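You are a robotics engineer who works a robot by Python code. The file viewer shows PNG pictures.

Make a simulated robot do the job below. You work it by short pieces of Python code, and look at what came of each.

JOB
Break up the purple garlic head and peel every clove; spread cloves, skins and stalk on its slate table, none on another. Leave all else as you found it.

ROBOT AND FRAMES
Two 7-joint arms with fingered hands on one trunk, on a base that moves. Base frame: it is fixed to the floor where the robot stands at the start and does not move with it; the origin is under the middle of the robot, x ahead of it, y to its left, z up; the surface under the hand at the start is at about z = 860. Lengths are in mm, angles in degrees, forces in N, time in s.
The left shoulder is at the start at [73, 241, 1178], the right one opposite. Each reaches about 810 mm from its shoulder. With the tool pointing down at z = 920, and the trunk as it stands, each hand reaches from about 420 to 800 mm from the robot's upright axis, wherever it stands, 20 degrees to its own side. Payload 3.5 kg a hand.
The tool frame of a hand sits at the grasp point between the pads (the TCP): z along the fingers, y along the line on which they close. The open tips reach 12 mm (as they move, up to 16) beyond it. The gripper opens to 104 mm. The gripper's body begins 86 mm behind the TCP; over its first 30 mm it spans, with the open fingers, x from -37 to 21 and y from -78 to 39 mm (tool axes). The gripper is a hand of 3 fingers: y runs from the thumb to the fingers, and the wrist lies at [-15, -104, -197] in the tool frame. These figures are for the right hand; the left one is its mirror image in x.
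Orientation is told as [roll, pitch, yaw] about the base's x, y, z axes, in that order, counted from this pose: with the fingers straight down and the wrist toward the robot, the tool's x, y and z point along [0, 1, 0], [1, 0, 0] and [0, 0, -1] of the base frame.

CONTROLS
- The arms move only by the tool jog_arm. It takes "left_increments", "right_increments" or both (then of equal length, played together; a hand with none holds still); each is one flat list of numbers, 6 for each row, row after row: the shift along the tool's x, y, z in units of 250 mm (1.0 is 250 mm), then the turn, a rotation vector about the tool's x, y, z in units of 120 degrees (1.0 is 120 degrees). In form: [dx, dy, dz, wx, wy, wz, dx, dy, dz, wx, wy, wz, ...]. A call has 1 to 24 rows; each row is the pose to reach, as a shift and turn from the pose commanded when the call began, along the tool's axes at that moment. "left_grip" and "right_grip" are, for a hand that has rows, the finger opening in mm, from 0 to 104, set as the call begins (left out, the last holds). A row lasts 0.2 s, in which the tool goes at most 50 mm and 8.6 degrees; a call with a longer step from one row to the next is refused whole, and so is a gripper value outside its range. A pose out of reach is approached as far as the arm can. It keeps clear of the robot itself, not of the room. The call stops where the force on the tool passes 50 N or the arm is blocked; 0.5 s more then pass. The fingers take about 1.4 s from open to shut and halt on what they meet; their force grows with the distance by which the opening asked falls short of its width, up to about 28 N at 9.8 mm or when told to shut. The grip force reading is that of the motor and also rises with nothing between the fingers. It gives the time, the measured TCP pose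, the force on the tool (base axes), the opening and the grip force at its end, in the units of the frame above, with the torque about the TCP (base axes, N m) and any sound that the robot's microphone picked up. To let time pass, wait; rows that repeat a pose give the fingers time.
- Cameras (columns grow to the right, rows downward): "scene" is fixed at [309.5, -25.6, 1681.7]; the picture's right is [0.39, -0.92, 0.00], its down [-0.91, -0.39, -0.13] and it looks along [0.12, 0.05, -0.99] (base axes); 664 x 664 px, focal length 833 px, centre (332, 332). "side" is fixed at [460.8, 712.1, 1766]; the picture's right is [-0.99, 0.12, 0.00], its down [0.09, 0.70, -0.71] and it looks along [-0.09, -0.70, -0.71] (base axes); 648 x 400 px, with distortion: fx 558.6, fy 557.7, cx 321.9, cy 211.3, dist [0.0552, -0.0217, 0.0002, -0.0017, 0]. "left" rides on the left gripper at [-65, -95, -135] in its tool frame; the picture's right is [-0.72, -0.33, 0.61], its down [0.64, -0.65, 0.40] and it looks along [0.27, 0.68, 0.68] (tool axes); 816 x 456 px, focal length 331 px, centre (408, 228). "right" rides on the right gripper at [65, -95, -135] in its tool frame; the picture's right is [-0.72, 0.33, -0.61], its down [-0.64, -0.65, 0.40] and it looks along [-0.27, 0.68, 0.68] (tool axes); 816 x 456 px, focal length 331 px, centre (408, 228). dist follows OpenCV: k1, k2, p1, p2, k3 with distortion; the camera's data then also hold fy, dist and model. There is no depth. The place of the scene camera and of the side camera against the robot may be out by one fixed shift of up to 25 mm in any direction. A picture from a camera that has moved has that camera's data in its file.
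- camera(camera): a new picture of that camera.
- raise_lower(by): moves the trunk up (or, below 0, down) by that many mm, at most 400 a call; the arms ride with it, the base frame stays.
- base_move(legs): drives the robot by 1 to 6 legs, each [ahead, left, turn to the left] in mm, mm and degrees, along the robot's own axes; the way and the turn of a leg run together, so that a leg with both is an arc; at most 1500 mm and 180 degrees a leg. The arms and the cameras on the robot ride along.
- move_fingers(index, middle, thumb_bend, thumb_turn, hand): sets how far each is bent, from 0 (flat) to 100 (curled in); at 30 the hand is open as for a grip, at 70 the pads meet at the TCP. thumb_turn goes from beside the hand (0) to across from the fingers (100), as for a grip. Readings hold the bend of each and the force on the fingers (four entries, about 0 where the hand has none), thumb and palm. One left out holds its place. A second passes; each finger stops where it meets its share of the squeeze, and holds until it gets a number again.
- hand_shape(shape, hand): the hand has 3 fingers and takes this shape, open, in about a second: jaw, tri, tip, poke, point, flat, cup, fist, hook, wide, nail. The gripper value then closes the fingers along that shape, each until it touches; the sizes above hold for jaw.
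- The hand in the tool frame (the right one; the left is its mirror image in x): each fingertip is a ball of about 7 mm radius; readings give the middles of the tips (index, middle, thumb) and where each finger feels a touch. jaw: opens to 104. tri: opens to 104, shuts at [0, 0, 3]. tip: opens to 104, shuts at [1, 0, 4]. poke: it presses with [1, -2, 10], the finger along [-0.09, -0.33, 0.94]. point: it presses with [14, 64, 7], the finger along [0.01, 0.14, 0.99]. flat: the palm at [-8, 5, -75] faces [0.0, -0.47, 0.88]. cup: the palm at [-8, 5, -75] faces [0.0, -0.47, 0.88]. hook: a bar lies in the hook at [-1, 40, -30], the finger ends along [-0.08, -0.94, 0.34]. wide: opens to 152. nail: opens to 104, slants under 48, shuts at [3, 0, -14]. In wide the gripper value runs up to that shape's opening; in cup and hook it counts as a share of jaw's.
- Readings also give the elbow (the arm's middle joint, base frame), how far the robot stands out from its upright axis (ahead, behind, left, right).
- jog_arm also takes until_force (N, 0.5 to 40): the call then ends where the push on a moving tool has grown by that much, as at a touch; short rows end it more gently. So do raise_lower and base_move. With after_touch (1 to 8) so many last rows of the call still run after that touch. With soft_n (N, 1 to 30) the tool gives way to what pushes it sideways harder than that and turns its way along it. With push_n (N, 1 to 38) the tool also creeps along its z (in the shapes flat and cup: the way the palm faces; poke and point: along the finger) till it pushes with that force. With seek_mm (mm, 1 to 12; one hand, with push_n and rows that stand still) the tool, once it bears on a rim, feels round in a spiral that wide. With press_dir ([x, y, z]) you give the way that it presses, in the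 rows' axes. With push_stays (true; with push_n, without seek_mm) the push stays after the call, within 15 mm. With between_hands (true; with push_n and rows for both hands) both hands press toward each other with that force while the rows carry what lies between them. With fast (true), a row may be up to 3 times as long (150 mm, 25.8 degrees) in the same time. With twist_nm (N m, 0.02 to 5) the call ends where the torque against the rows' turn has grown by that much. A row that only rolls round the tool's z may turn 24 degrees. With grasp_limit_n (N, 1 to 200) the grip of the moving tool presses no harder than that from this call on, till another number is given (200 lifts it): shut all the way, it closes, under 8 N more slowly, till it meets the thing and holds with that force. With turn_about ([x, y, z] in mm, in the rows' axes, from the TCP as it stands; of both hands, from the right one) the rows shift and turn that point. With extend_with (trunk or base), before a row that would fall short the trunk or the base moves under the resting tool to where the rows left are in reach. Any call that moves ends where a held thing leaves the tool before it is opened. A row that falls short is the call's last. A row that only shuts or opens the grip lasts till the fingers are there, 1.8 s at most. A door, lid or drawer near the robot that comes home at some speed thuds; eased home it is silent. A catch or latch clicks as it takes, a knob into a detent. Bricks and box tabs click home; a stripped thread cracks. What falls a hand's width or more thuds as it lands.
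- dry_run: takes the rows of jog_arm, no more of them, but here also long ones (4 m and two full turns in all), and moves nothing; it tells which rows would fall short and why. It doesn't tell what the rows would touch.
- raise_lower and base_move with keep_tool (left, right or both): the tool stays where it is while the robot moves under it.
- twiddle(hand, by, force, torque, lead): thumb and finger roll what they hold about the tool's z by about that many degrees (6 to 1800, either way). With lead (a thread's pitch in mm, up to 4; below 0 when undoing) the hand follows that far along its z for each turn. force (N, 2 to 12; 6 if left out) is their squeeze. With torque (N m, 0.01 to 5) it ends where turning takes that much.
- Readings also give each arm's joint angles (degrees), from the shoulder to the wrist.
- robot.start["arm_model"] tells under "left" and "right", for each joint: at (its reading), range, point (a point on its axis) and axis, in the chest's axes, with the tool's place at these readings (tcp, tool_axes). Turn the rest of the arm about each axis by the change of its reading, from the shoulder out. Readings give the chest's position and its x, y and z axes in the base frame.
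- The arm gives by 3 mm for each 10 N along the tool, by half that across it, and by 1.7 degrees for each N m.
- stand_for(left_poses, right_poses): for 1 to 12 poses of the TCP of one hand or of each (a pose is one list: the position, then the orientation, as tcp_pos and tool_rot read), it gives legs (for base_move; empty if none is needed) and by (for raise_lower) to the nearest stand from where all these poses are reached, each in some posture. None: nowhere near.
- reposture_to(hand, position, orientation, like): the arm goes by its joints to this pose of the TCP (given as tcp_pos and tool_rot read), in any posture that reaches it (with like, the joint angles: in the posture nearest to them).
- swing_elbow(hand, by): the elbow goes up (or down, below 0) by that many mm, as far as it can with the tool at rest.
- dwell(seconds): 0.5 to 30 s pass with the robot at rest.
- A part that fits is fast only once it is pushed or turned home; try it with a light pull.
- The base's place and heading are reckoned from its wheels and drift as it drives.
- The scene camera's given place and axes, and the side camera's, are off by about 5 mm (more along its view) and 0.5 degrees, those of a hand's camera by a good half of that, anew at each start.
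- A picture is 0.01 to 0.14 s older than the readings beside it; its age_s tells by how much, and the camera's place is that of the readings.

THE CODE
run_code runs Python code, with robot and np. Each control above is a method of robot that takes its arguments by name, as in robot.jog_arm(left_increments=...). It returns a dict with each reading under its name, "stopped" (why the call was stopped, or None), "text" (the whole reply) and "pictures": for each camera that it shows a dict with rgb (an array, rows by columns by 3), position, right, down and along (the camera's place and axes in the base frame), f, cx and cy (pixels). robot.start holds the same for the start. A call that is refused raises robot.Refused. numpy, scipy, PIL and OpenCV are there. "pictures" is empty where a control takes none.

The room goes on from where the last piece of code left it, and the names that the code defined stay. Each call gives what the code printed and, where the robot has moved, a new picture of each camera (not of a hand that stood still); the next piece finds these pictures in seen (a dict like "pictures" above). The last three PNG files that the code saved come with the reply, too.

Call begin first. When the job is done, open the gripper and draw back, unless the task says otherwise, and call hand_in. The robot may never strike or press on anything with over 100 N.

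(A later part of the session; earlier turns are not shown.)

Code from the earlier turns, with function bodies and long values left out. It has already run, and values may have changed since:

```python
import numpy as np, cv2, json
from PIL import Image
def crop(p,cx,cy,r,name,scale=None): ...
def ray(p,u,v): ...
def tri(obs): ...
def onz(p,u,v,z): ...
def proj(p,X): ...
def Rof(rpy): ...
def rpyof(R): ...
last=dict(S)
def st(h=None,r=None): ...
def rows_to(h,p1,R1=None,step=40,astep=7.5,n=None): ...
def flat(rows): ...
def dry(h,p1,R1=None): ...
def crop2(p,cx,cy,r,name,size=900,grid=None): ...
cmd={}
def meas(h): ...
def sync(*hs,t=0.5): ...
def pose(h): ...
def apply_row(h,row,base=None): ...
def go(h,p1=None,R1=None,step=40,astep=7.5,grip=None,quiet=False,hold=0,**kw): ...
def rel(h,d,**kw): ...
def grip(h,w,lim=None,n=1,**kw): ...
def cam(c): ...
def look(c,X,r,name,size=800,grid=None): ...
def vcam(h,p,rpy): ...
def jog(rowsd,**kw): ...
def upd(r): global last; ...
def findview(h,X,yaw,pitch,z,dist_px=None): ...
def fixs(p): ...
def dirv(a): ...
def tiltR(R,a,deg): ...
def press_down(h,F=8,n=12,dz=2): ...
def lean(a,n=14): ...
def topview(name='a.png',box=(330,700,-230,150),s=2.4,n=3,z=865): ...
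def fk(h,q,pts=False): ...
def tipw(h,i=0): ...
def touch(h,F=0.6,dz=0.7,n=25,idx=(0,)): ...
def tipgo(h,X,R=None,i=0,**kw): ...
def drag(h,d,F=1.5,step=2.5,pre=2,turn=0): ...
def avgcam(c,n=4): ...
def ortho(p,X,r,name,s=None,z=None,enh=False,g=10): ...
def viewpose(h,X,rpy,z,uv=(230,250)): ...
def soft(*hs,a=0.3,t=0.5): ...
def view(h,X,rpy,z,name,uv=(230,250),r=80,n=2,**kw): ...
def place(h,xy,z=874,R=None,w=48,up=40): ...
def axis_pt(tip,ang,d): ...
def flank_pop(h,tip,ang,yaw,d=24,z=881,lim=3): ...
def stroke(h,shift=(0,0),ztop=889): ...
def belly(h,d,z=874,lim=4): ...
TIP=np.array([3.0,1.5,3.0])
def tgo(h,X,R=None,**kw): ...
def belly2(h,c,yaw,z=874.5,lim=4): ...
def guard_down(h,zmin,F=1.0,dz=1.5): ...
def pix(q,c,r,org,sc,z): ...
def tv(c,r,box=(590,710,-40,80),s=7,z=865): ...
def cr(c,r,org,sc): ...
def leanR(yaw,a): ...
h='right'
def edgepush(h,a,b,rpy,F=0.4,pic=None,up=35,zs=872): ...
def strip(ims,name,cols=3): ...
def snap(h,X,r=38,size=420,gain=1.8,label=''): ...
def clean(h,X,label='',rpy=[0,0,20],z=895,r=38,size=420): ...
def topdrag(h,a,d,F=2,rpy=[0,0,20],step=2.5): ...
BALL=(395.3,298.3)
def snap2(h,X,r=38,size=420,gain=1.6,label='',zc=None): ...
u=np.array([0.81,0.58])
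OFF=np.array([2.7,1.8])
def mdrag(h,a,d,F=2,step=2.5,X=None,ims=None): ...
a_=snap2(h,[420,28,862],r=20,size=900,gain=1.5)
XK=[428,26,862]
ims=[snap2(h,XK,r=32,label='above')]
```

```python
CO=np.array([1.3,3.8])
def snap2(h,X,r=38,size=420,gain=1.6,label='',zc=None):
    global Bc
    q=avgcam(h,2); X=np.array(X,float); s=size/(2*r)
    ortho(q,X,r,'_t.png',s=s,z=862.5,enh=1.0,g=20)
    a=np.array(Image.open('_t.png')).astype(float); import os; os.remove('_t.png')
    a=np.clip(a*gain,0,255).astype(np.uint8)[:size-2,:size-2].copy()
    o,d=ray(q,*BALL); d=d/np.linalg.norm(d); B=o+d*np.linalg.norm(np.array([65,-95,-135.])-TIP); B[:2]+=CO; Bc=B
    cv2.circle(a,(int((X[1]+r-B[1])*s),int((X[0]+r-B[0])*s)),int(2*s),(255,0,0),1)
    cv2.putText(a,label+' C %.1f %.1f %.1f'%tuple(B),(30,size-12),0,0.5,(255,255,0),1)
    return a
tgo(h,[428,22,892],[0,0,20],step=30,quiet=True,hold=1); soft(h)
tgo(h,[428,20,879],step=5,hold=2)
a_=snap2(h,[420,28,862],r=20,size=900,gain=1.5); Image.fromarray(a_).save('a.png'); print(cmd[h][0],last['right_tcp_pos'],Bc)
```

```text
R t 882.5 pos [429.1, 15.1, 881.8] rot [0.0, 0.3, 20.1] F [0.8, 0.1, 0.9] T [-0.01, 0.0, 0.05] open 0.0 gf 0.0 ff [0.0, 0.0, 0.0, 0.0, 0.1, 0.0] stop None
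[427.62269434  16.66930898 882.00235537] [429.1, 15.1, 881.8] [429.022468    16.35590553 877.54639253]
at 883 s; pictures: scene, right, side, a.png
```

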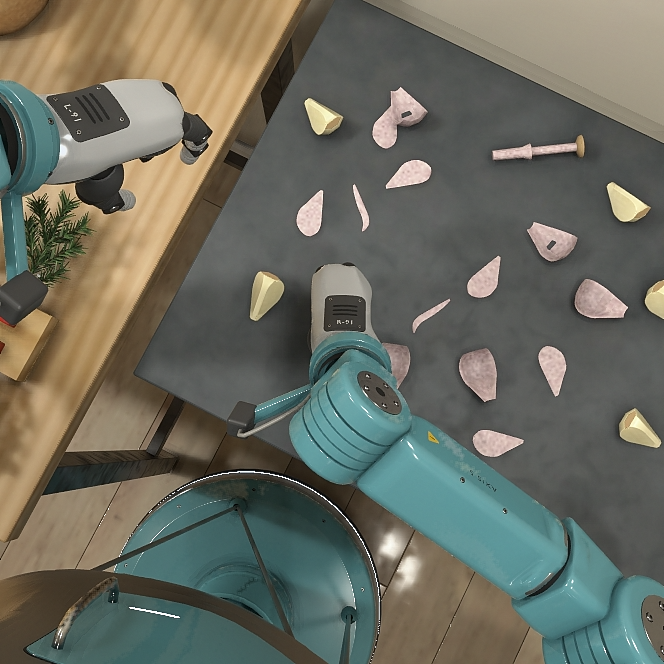

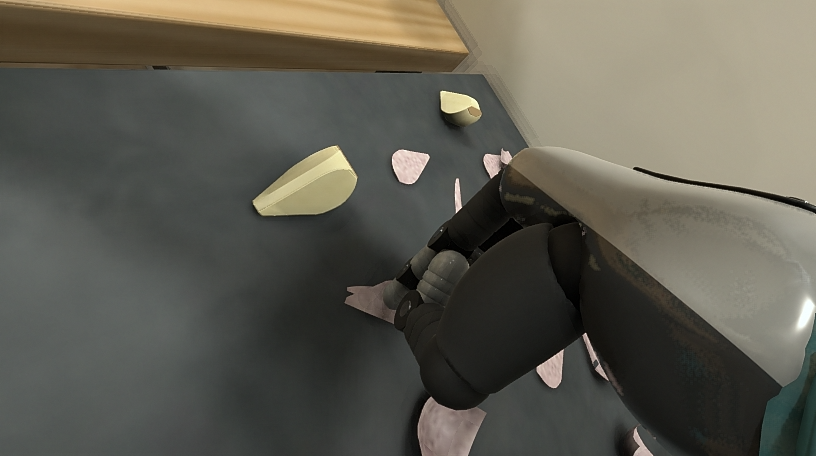

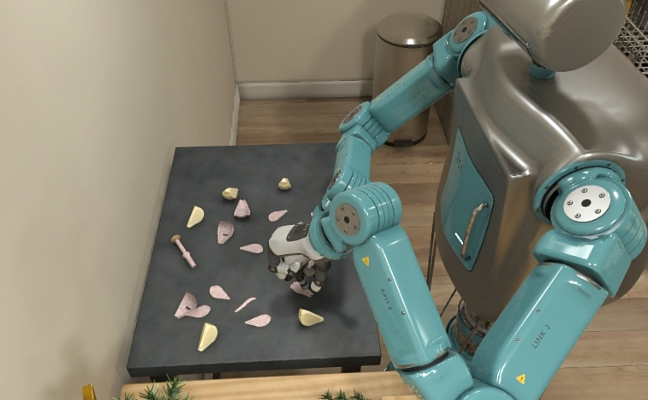

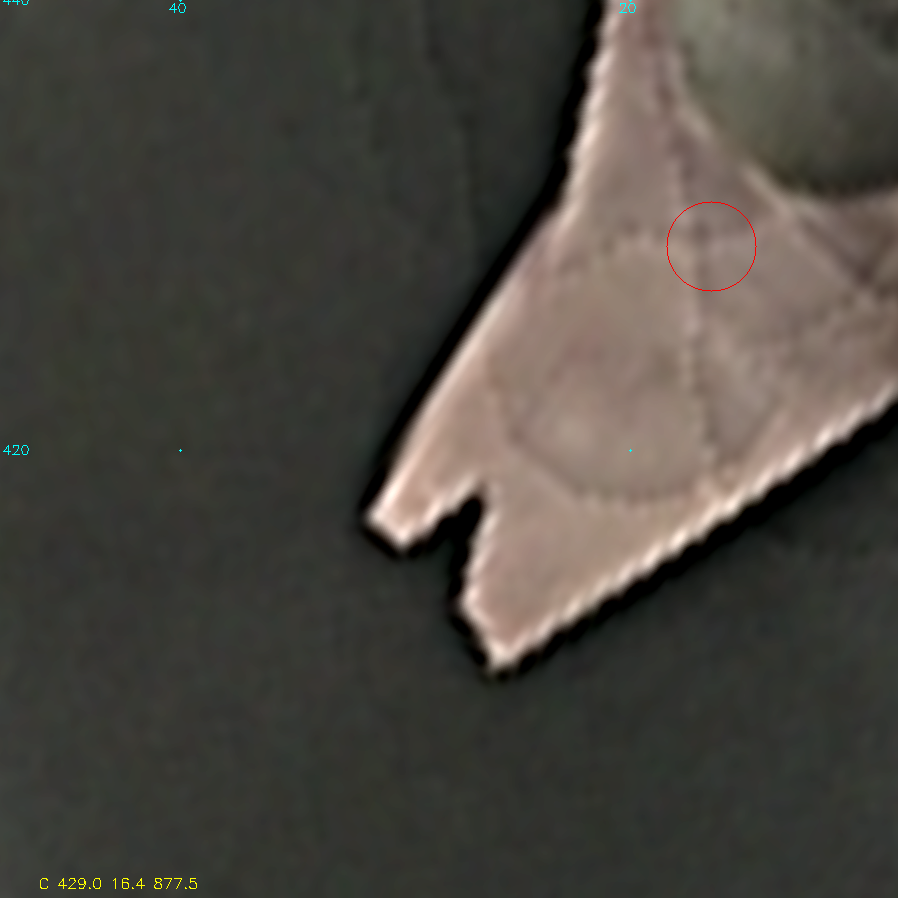

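```python
rel(h,[-11.9,12.3,0],step=5,quiet=True)
rel(h,[0,0,-6.5],step=3,quiet=True,hold=1)
XK=[428,26,862]
touch(h,F=0.5,dz=0.4,n=18)
ims=[snap2(h,XK,r=32,label='touch %.1f'%cmd[h][0][2])]
for k in range(4):
    r=rel(h,[2.3,2.0,-0.1],step=1.0); print(r.get('right_touch'))
    ims.append(snap2(h,XK,r=32,label='z%.1f'%cmd[h][0][2]))
rel(h,[0,0,22],step=6,quiet=True)
ims.append(clean(h,[436,22,862],'after'))
strip(ims,'a.png')
```

```text
R t 887.4 pos [416.8, 29.6, 871.1] rot [0.1, 0.3, 20.1] F [-0.4, -0.3, -0.1] T [0.0, 0.03, -0.01] open 0.0 gf 0.0 ff [0.6, 0.0, 0.0, 0.0, 0.0, 0.0] stop None
   tip [416.5  32.2 867.9] cmd [415.7  29.  872.7] [[4.2, 4.7, 11.3], None, None]
R t 888.5 pos [418.5, 31.5, 871.5] rot [0.0, 0.3, 20.0] F [-0.4, 0.3, 0.8] T [0.0, -0.01, 0.03] open 0.0 gf 0.1 ff [0.4, 0.1, 0.0, 0.0, 0.0, 0.0] stop None
[[3.2, 3.8, 10.8], None, None]
R t 889.5 pos [419.0, 32.5, 872.2] rot [0.0, 0.3, 20.1] F [-0.2, -0.5, -0.2] T [-0.06, 0.01, -0.05] open 0.0 gf 0.1 ff [0.2, 0.0, 0.1, 0.0, 0.1, 0.1] stop None
None
R t 890.4 pos [423.1, 34.4, 871.6] rot [0.0, 0.3, 20.0] F [0.0, -0.4, 0.9] T [0.03, 0.02, 0.0] open 0.0 gf 0.0 ff [0.5, 0.1, 0.0, 0.0, 0.1, 0.1] stop None
[[-1.0, 2.7, 9.9], None, None]
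R t 891.5 pos [425.4, 36.7, 870.9] rot [0.1, 0.3, 20.1] F [-0.3, -0.4, 0.2] T [-0.01, -0.01, 0.01] open 0.0 gf 0.1 ff [0.0, 0.1, 0.0, 0.0, 0.0, 0.0] stop None
None
at 894 s; pictures: scene, right, side, a.png
```

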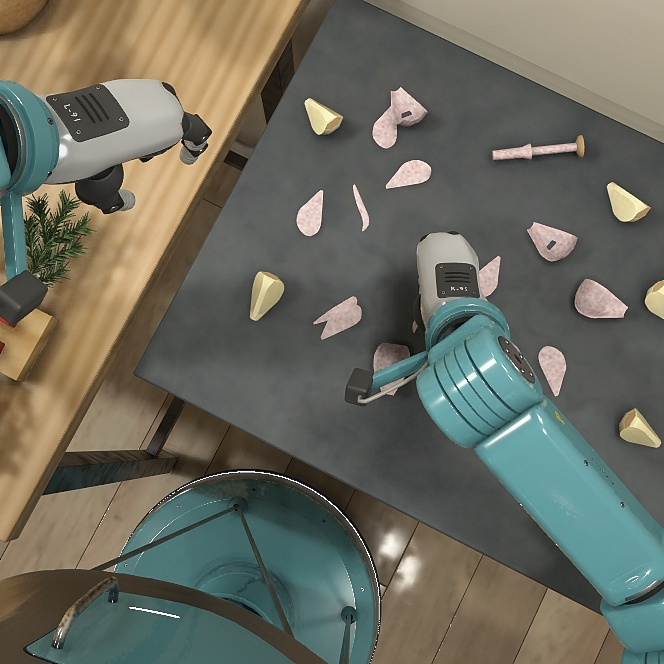

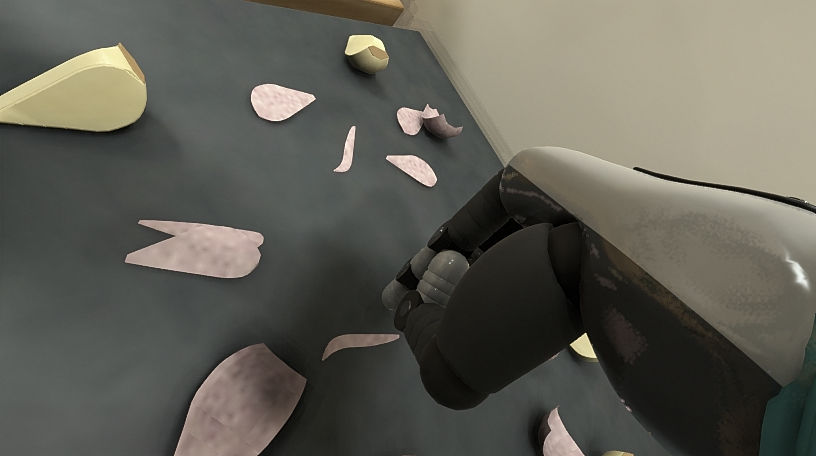

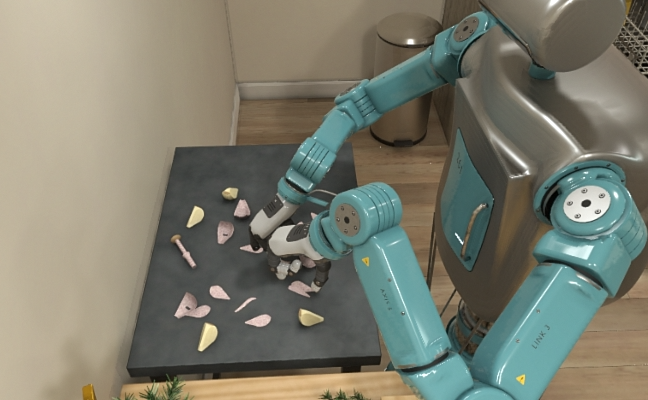

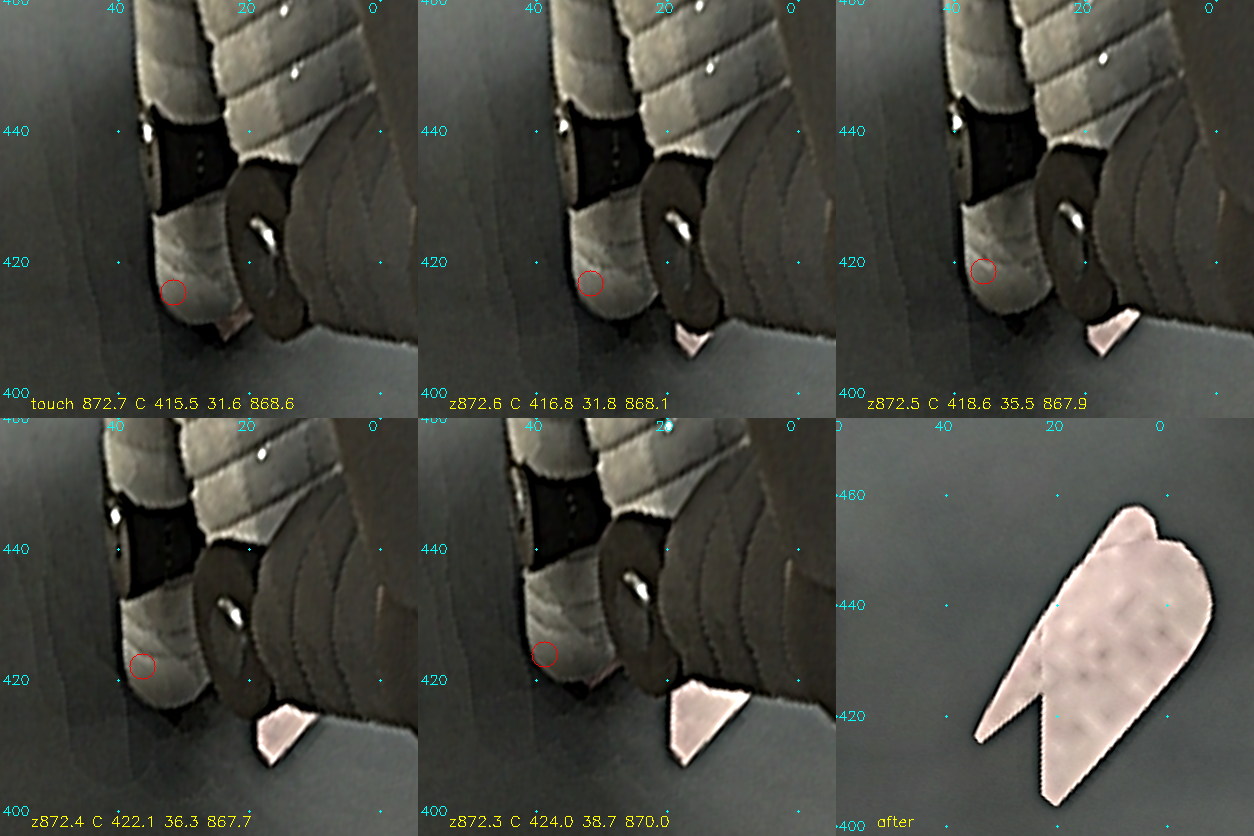

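```python
OFF=np.array([2.0,-2.3])
a=np.array([412,27.])+OFF
edgepush(h,a,a+[6,-21],[0,0,20],F=0.3,up=20)
XK1=np.array([430,12,862.])
q,_=view(h,XK1,[0,0,20],895,'a.png',uv=(200,230),r=90,n=3)
ortho(q,XK1,42,'b.png',enh=1.5,z=862.5)
```

```text
R t 900.3 pos [413.9, 21.8, 871.5] rot [0.1, 0.2, 20.0] F [-0.1, -0.4, 1.2] T [-0.01, 0.01, 0.0] open 0.0 gf 0.1 ff [1.9, 0.0, 0.0, 0.0, 0.1, 0.0] stop None
   tip [412.9  23.7 869. ] cmd [413.6  21.4 871.4] [[-1.5, 2.6, 10.3], None, None]
R t 902.5 pos [418.0, 0.7, 870.9] rot [0.1, 0.3, 20.1] F [-1.4, -0.7, 2.8] T [0.01, -0.01, -0.01] open 0.0 gf 0.0 ff [2.6, 0.1, 0.0, 0.0, 0.0, 0.1] stop None
[[4.9, 4.8, 10.7], None, None]
R t 905.6 pos [481.4, -69.4, 892.9] rot [0.1, -0.2, 20.2] F [0.9, -0.3, 0.6] T [-0.03, 0.01, -0.03] open 0.0 gf 0.1 ff [0.0, 0.0, 0.0, 0.0, 0.0, 0.0] stop None
a.png origin 113 136 scale 5.0
at 906 s; pictures: scene, right, side, a.png, b.png
```

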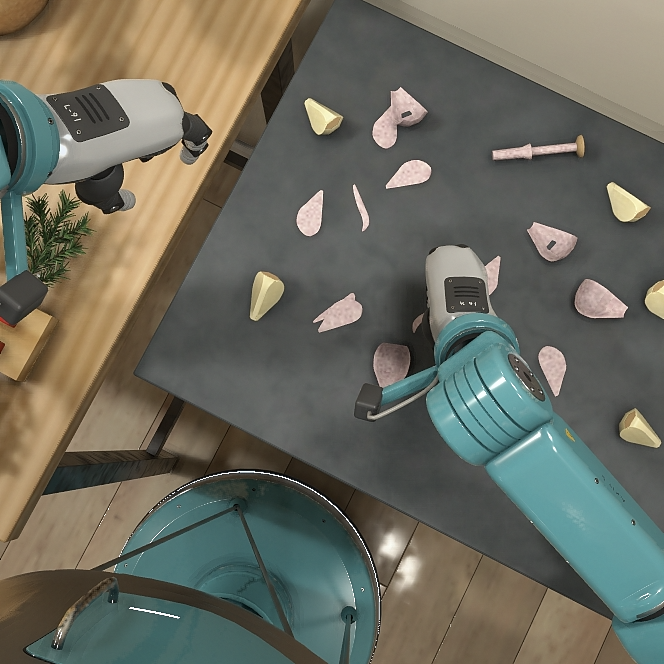

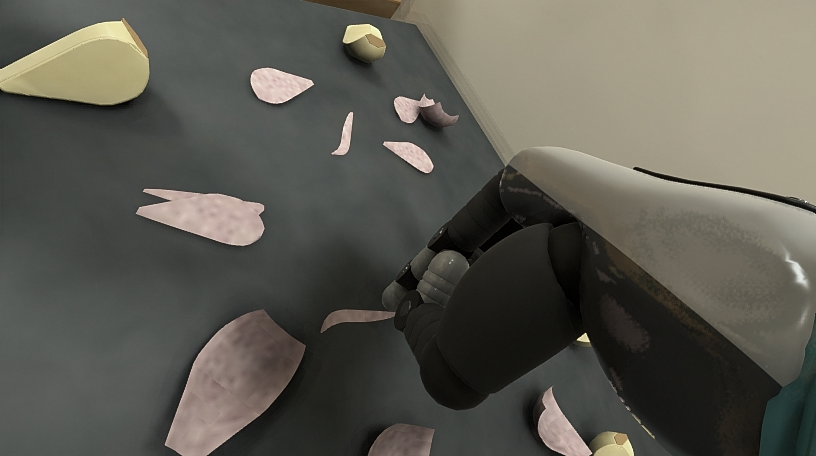

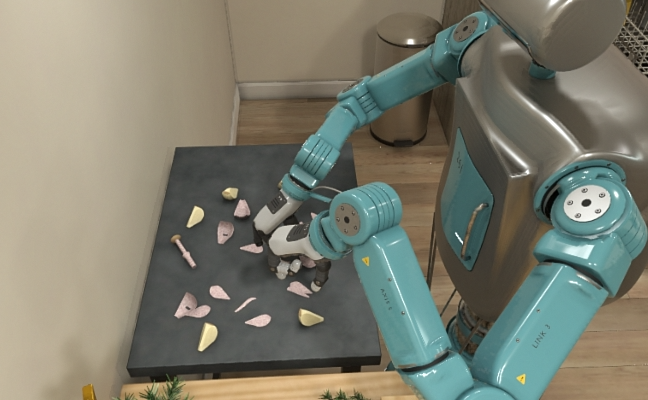

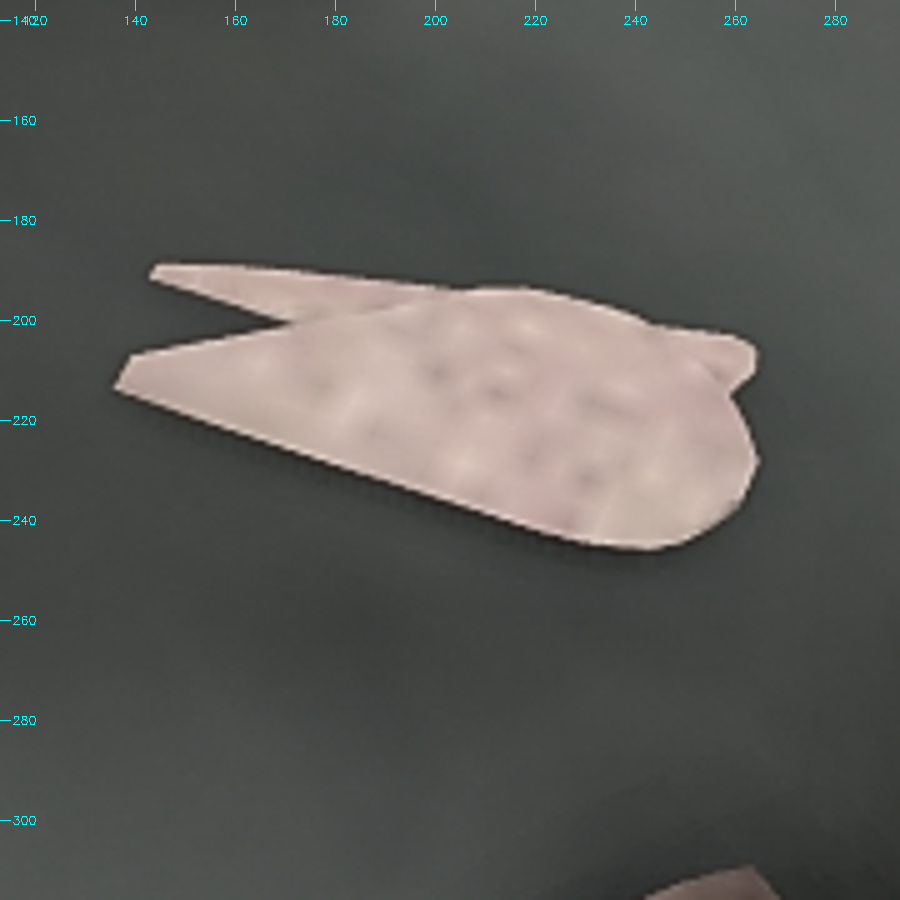

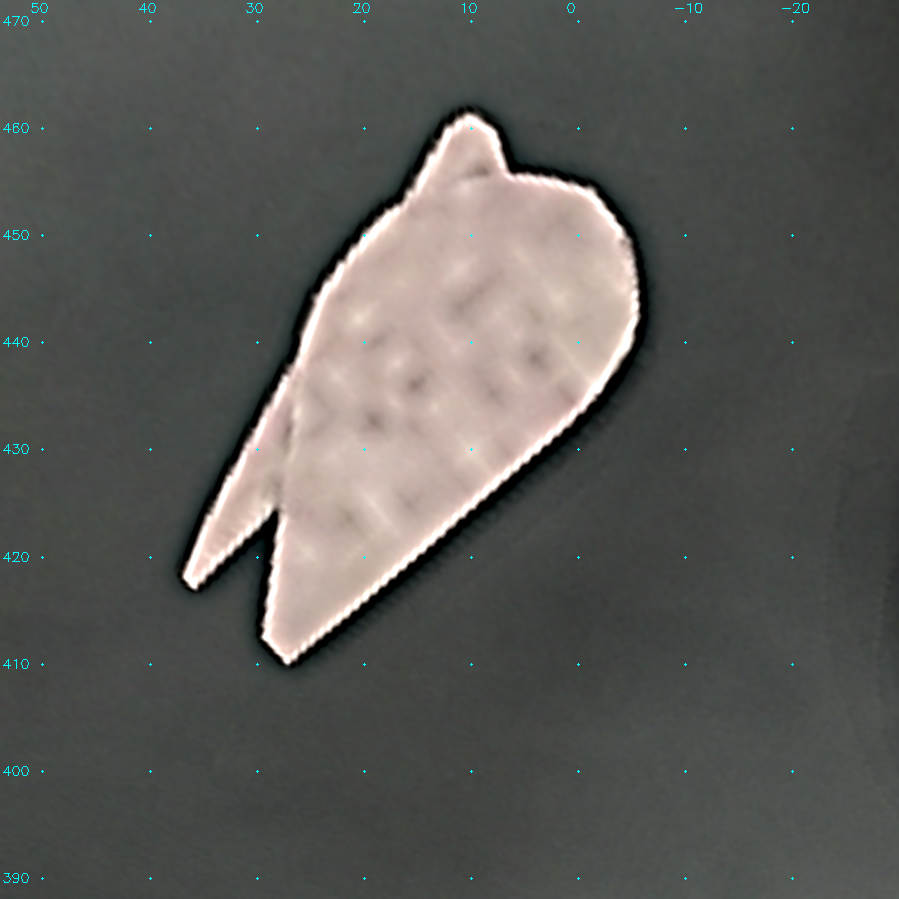

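```python
a=np.array([411.5,37.3]); w=np.array([0.89,-0.46])
tgo(h,[a[0],a[1],892],[0,0,0],step=30,quiet=True,hold=1); soft(h)
tgo(h,[a[0],a[1],871.5],step=7,quiet=True,hold=1)
touch(h,F=0.3,dz=0.4,n=14)
XK=[432,22,862]
ims=[snap2(h,XK,r=42,label='touch %.1f'%cmd[h][0][2])]
for k in range(4):
    r=rel(h,np.r_[w*5,0],step=1.3); print(r.get('right_touch'))
    ims.append(snap2(h,XK,r=42,label='z%.1f'%cmd[h][0][2]))
rel(h,[0,0,22],step=6,quiet=True)
ims.append(clean(h,[438,20,862],'after',r=45))
strip(ims,'a.png')
```

```text
R t 913.6 pos [409.0, 35.1, 871.0] rot [0.0, -0.2, -0.1] F [0.5, -1.8, 1.5] T [-0.03, -0.02, 0.0] open 0.0 gf 0.1 ff [2.2, 0.0, 0.0, 0.0, 0.0, 0.1] stop None
   tip [409.6  37.  867.7] cmd [410.   34.3 870.5] [[4.9, 2.3, 10.9], None, None]
R t 914.9 pos [414.6, 32.7, 871.2] rot [0.0, -0.1, -0.1] F [-1.0, -0.4, 2.5] T [0.01, -0.02, 0.0] open 0.0 gf 0.1 ff [2.4, 0.0, 0.0, 0.0, 0.1, 0.1] stop None
[[5.3, 2.9, 10.6], None, None]
R t 916.0 pos [417.8, 30.9, 871.3] rot [0.0, -0.1, -0.1] F [0.1, 0.2, 2.8] T [0.01, 0.02, -0.02] open 0.0 gf 0.0 ff [2.7, 0.0, 0.0, 0.0, 0.1, 0.1] stop None
[[4.9, 3.8, 10.8], None, None]
R t 917.7 pos [423.5, 27.6, 870.8] rot [0.0, -0.2, -0.1] F [0.5, 0.6, 3.5] T [0.01, -0.03, 0.03] open 0.0 gf 0.0 ff [3.3, 0.0, 0.0, 0.0, 0.0, 0.1] stop None
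[[4.0, 6.1, 11.7], None, None]
R t 919.3 pos [426.4, 26.2, 870.7] rot [-0.1, -0.1, -0.1] F [-0.3, -0.1, 0.7] T [0.0, 0.0, 0.0] open 0.0 gf 0.0 ff [0.0, 0.0, 0.1, 0.1, 0.0, 0.1] stop None
None
at 922 s; pictures: scene, right, side, a.png
```

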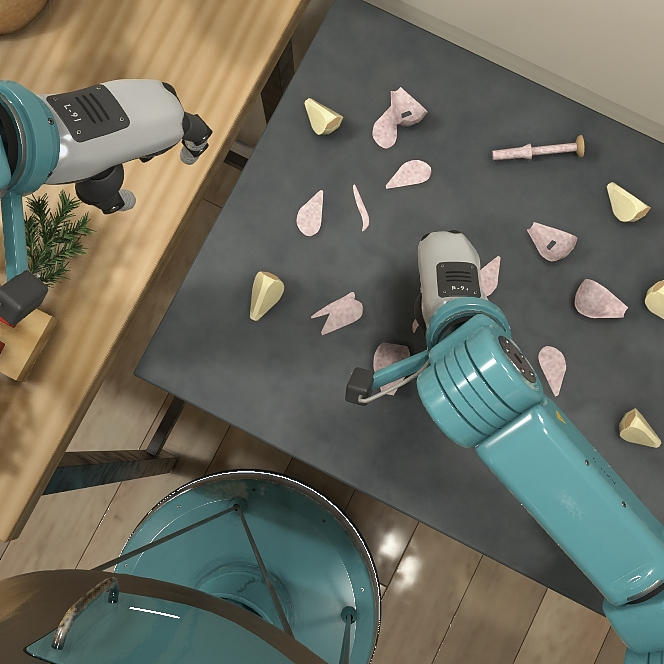

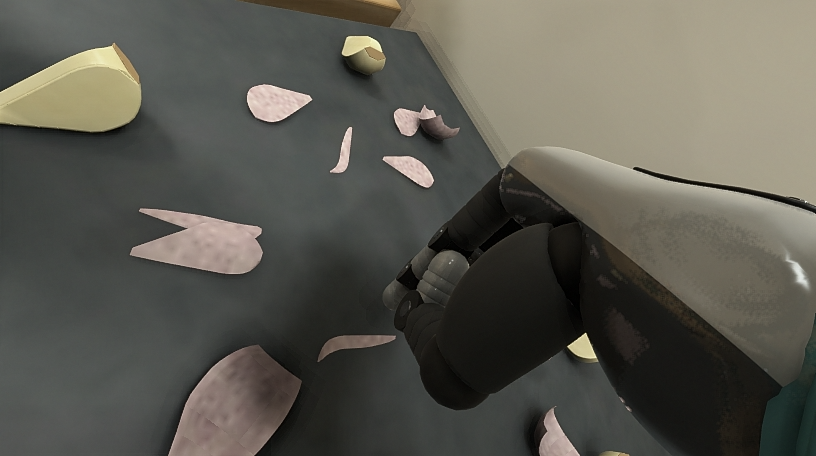

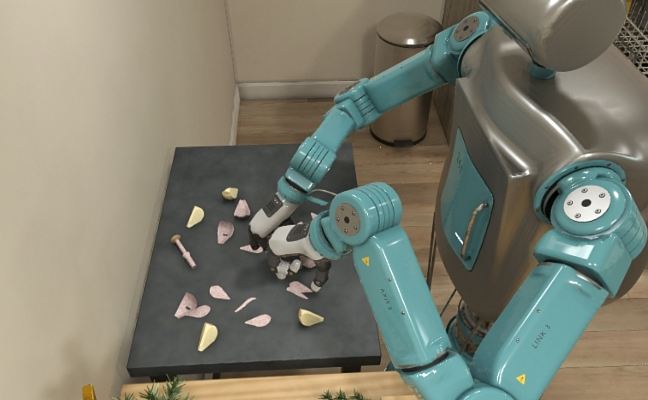

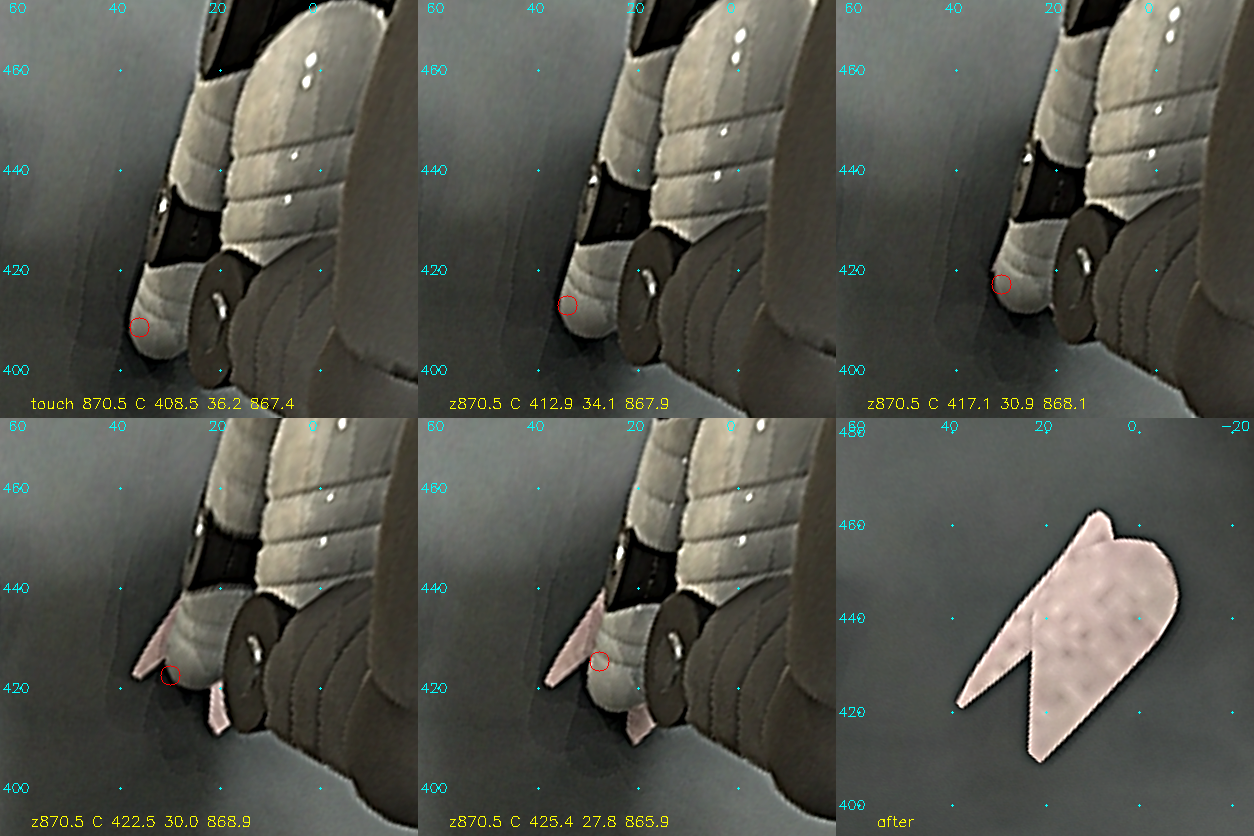

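```python
a=np.array([419.5,31.0]); w=np.array([0.91,-0.42])
tgo(h,[a[0],a[1],892],[0,0,0],step=30,quiet=True,hold=1); soft(h)
tgo(h,[a[0],a[1],871.5],step=7,quiet=True,hold=1)
touch(h,F=0.3,dz=0.4,n=14)
rel(h,[0,0,0.9],step=1,quiet=True)
XK=[440,20,862]
ims=[]
for k in range(5):
    r=rel(h,np.r_[w*5.5,0],step=1.4); print(r.get('right_touch'))
    ims.append(snap2(h,XK,r=42,label='z%.1f'%cmd[h][0][2]))
rel(h,[0,0,22],step=6,quiet=True)
ims.append(clean(h,[445,18,862],'after',r=45))
strip(ims,'a.png')
```

```text
R t 928.6 pos [419.7, 27.9, 871.8] rot [-0.2, -0.2, 0.0] F [0.4, -0.3, 2.0] T [-0.03, -0.01, 0.0] open 0.0 gf 0.1 ff [1.6, 0.0, 0.0, 0.0, 0.0, 0.0] stop None
   tip [419.8  29.5 869.3] cmd [418.   28.  870.9] [[4.8, 4.3, 10.9], None, None]
R t 929.9 pos [422.8, 26.1, 871.6] rot [-0.2, -0.1, 0.0] F [0.4, 0.1, 0.4] T [-0.01, 0.0, -0.02] open 0.0 gf 0.0 ff [0.0, 0.0, 0.1, 0.1, 0.0, 0.1] stop None
None
R t 930.9 pos [427.7, 23.0, 871.0] rot [-0.2, -0.1, -0.1] F [0.3, -0.1, -0.1] T [0.0, 0.01, 0.01] open 0.0 gf 0.1 ff [0.0, 0.0, 0.0, 0.0, 0.1, 0.0] stop None
None
R t 932.1 pos [434.0, 20.5, 872.0] rot [-0.2, -0.1, 0.0] F [0.3, -0.2, -0.3] T [0.01, -0.04, -0.03] open 0.0 gf 0.0 ff [0.0, 0.0, 0.0, 0.1, 0.0, 0.1] stop None
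None
R t 933.3 pos [438.7, 19.8, 870.8] rot [-0.2, -0.1, 0.0] F [-0.1, 0.1, 0.4] T [0.05, 0.02, 0.03] open 0.0 gf 0.0 ff [0.1, 0.0, 0.1, 0.0, 0.1, 0.1] stop None
None
R t 934.6 pos [443.8, 15.8, 872.1] rot [-0.2, -0.1, -0.1] F [-0.2, 0.3, 0.0] T [0.0, 0.01, 0.01] open 0.0 gf 0.0 ff [0.0, 0.0, 0.1, 0.0, 0.0, 0.0] stop None
None
at 937 s; pictures: scene, right, side, a.png
```

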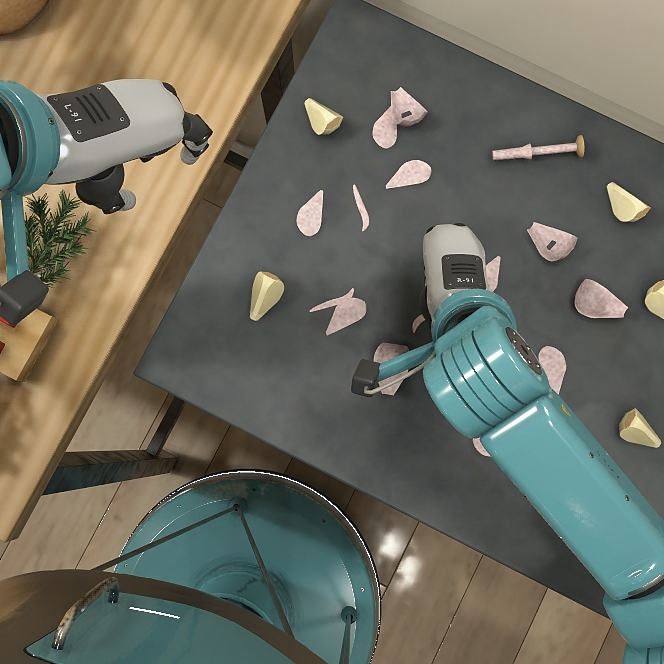

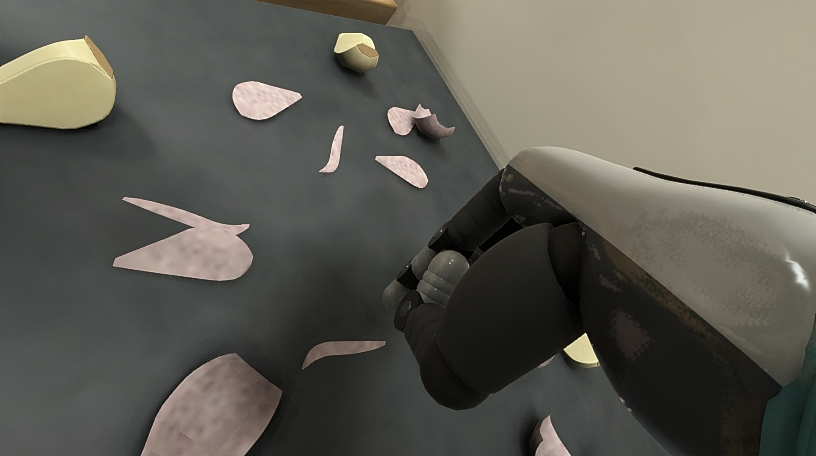

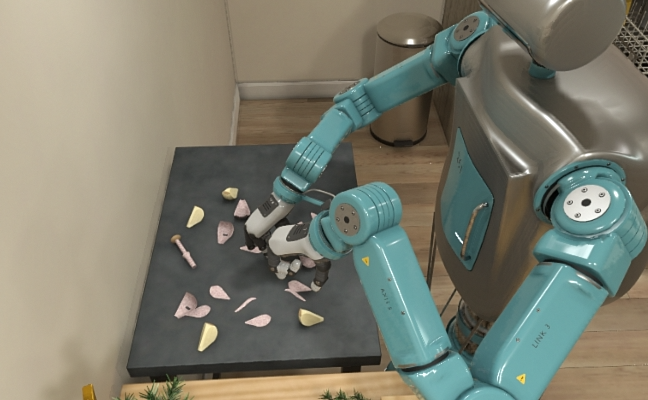

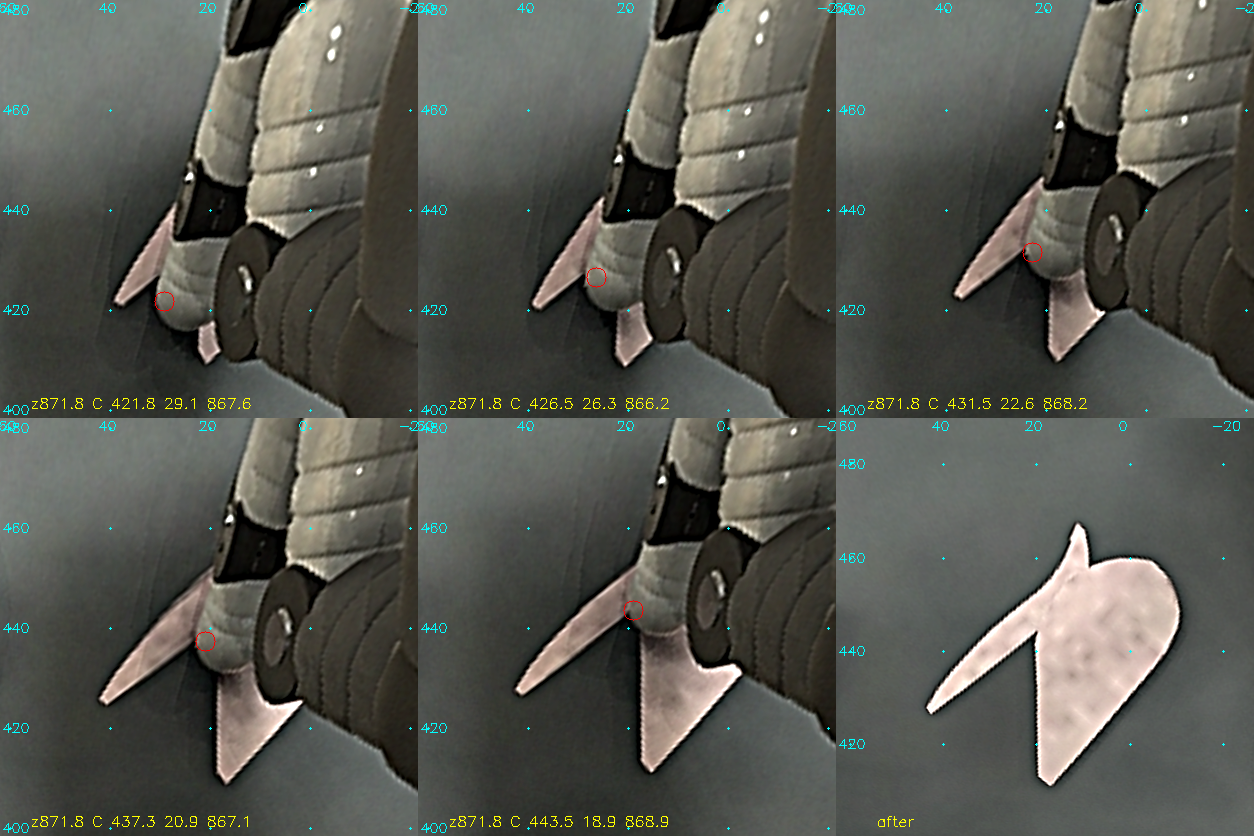

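```python
a=np.array([441.5,14.5]); w=np.array([0.80,0.60])
tgo(h,[a[0],a[1],892],[0,0,20],step=30,quiet=True,hold=1)
tgo(h,[a[0],a[1],872],step=7,quiet=True,hold=1)
touch(h,F=0.2,dz=0.4,n=14)
rel(h,[0,0,0.5],step=1,quiet=True)
XK=[452,22,862]
ims=[]
for k in range(5):
    r=rel(h,np.r_[w*6.5,0],step=1.6); print(r.get('right_touch'))
    ims.append(snap2(h,XK,r=45,label='z%.1f'%cmd[h][0][2]))
rel(h,[0,0,22],step=6,quiet=True)
ims.append(clean(h,[455,25,862],'after',r=55))
strip(ims,'a.png')
```

```text
R t 942.6 pos [443.8, 11.5, 871.5] rot [-0.1, 0.1, 20.1] F [-0.3, -0.1, 1.3] T [0.03, 0.02, -0.01] open 0.0 gf 0.1 ff [0.9, 0.0, 0.0, 0.1, 0.0, 0.0] stop None
   tip [443.3  13.  869. ] cmd [441.1  11.2 871.8] [[4.9, 4.9, 11.1], None, None]
R t 944.2 pos [445.6, 15.9, 871.4] rot [-0.1, 0.1, 20.1] F [0.1, 0.1, 0.3] T [-0.02, 0.02, 0.0] open 0.0 gf 0.0 ff [0.0, 0.0, 0.0, 0.0, 0.0, 0.0] stop None
None
R t 945.5 pos [450.2, 20.3, 872.7] rot [-0.1, 0.1, 20.1] F [0.1, -0.3, -0.1] T [0.0, 0.01, -0.02] open 0.0 gf 0.0 ff [0.0, 0.1, 0.0, 0.0, 0.1, 0.0] stop None
None
R t 947.1 pos [456.6, 23.6, 874.1] rot [-0.1, 0.1, 20.1] F [0.5, 1.1, -0.7] T [0.02, -0.02, 0.0] open 0.0 gf 0.0 ff [0.0, 0.0, 0.0, 0.1, 0.0, 0.0] stop None
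None
R t 948.4 pos [462.0, 28.2, 872.9] rot [-0.1, 0.1, 20.1] F [1.3, 0.0, -0.2] T [0.01, -0.01, 0.01] open 0.0 gf 0.1 ff [0.0, 0.0, 0.0, 0.0, 0.1, 0.0] stop None
None
R t 949.8 pos [467.2, 29.9, 872.1] rot [-0.1, 0.1, 20.1] F [0.6, 0.1, 0.3] T [0.01, -0.03, -0.01] open 0.0 gf 0.0 ff [0.0, 0.1, 0.0, 0.0, 0.0, 0.1] stop None
None
at 952 s; pictures: scene, right, side, a.png
```

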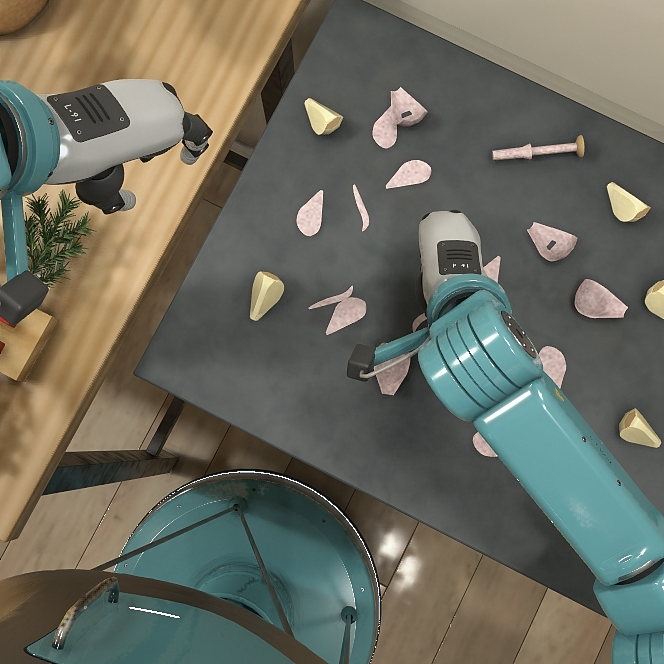

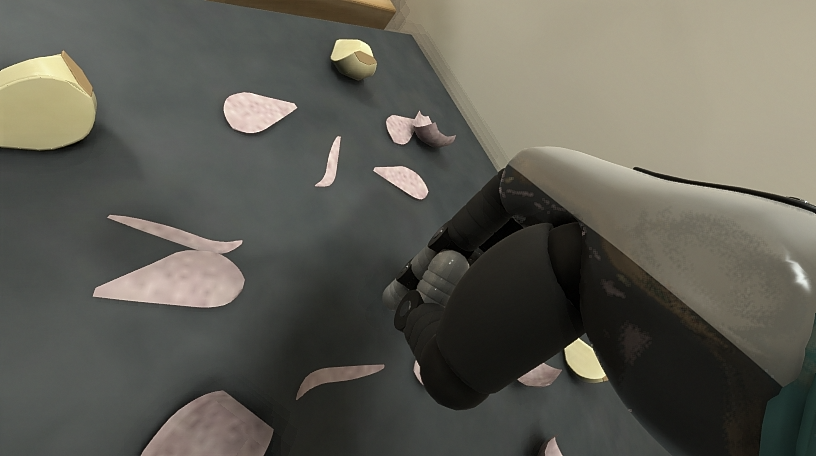

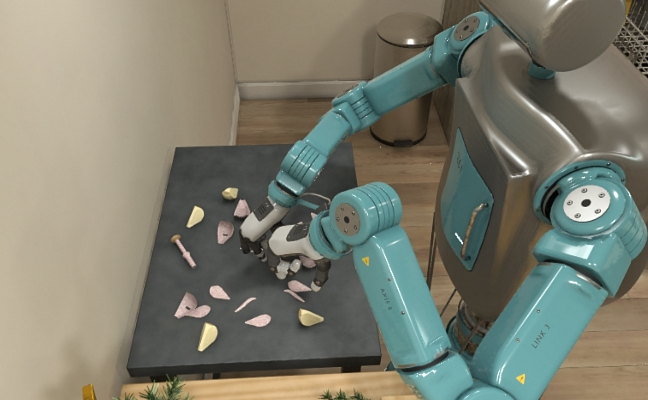

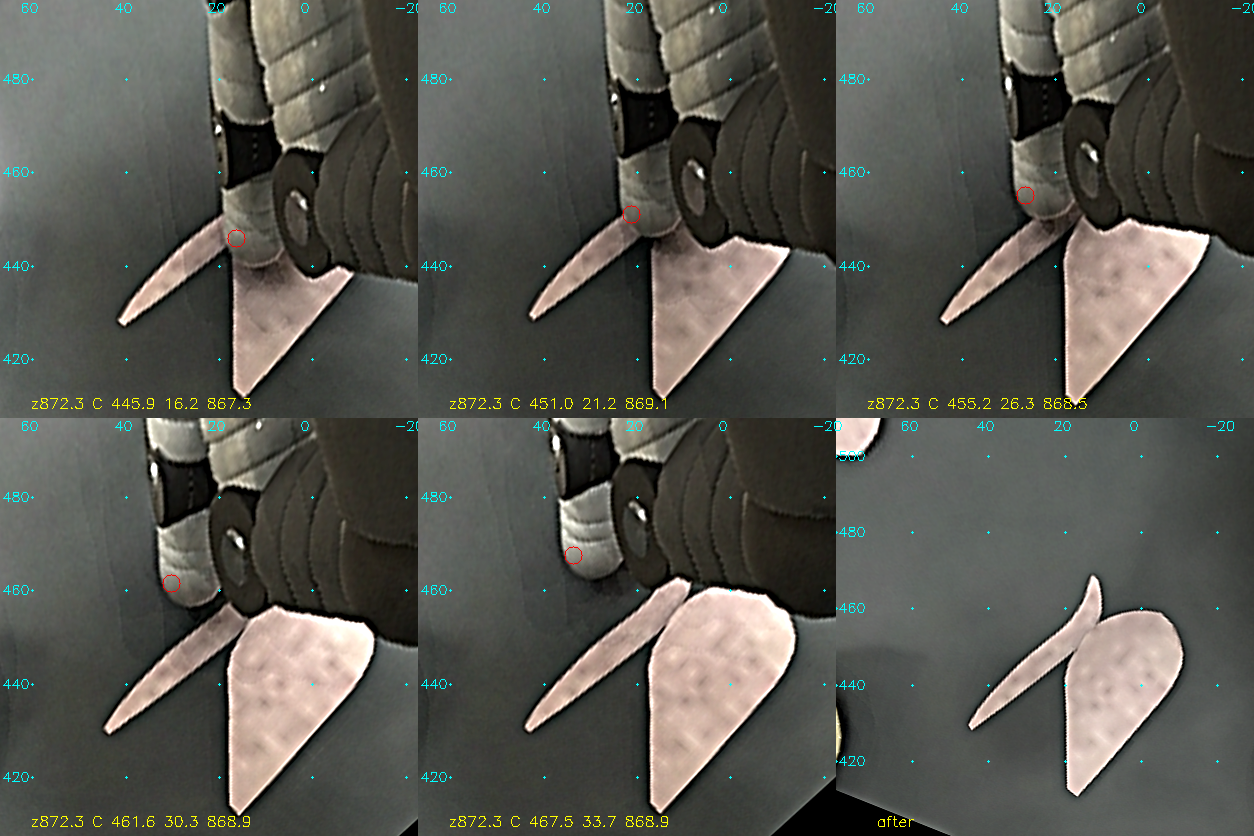

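```python
a=np.array([471,2.5]); w=np.array([-1,0.03])
tgo(h,[a[0],a[1],892],[0,0,20],step=30,quiet=True,hold=1); soft(h)
tgo(h,[a[0],a[1],871.5],step=7,quiet=True,hold=1)
touch(h,F=0.25,dz=0.4,n=14)
rel(h,[0,0,0.3],step=1,quiet=True)
XK=[425,12,862]
ims=[]
for k in range(5):
    r=rel(h,np.r_[w*10,0],step=2); print(r.get('right_touch'))
    ims.append(snap2(h,XK,r=55,label='z%.1f'%cmd[h][0][2]))
rel(h,[2,0,22],step=6,quiet=True)
ims.append(clean(h,[425,15,862],'after',r=65,z=910))
strip(ims,'a.png')
```

```text
R t 958.7 pos [469.8, -1.5, 871.2] rot [-0.1, 0.0, 20.1] F [-0.6, -0.9, 0.7] T [-0.02, 0.0, -0.01] open 0.0 gf 0.2 ff [0.9, 0.0, 0.1, 0.0, 0.1, 0.1] stop None
   tip [469.3   0.  868.7] cmd [ 4.706e+02 -8.000e-01  8.705e+02] [[4.7, 3.8, 10.4], None, None]
R t 960.5 pos [459.3, 0.5, 870.2] rot [-0.1, 0.0, 20.1] F [1.3, 0.2, 1.8] T [0.03, -0.01, 0.04] open 0.0 gf 0.1 ff [2.6, 0.1, 0.0, 0.0, 0.0, 0.0] stop None
[[5.1, 4.3, 10.5], None, None]
R t 962.2 pos [450.2, -0.0, 870.9] rot [-0.1, 0.1, 20.1] F [0.3, -0.9, 1.0] T [0.0, 0.02, 0.01] open 0.0 gf 0.2 ff [1.7, 0.1, 0.1, 0.1, 0.0, 0.0] stop None
[[4.7, 2.5, 10.9], None, None]
R t 964.0 pos [440.5, 0.1, 871.7] rot [0.0, 0.0, 20.1] F [0.4, 0.9, 1.4] T [0.02, -0.02, -0.02] open 0.0 gf 0.1 ff [1.0, 0.1, 0.1, 0.0, 0.1, 0.0] stop None
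[[5.1, 3.3, 10.2], None, None]
R t 965.4 pos [431.0, 0.9, 872.3] rot [-0.2, -0.1, 20.0] F [1.1, -1.2, 4.6] T [0.04, -0.03, -0.02] open 0.0 gf 0.0 ff [4.5, 0.0, 0.0, 0.0, 0.0, 0.0] stop None
[[4.6, 6.7, 12.3], None, None]
R t 967.1 pos [419.5, 1.3, 869.9] rot [-0.2, 0.0, 20.1] F [-0.5, 0.4, 0.5] T [0.0, 0.03, 0.04] open 0.0 gf 0.1 ff [0.4, 0.0, 0.0, 0.0, 0.0, 0.0] stop None
None
at 971 s; pictures: scene, right, side, a.png
```

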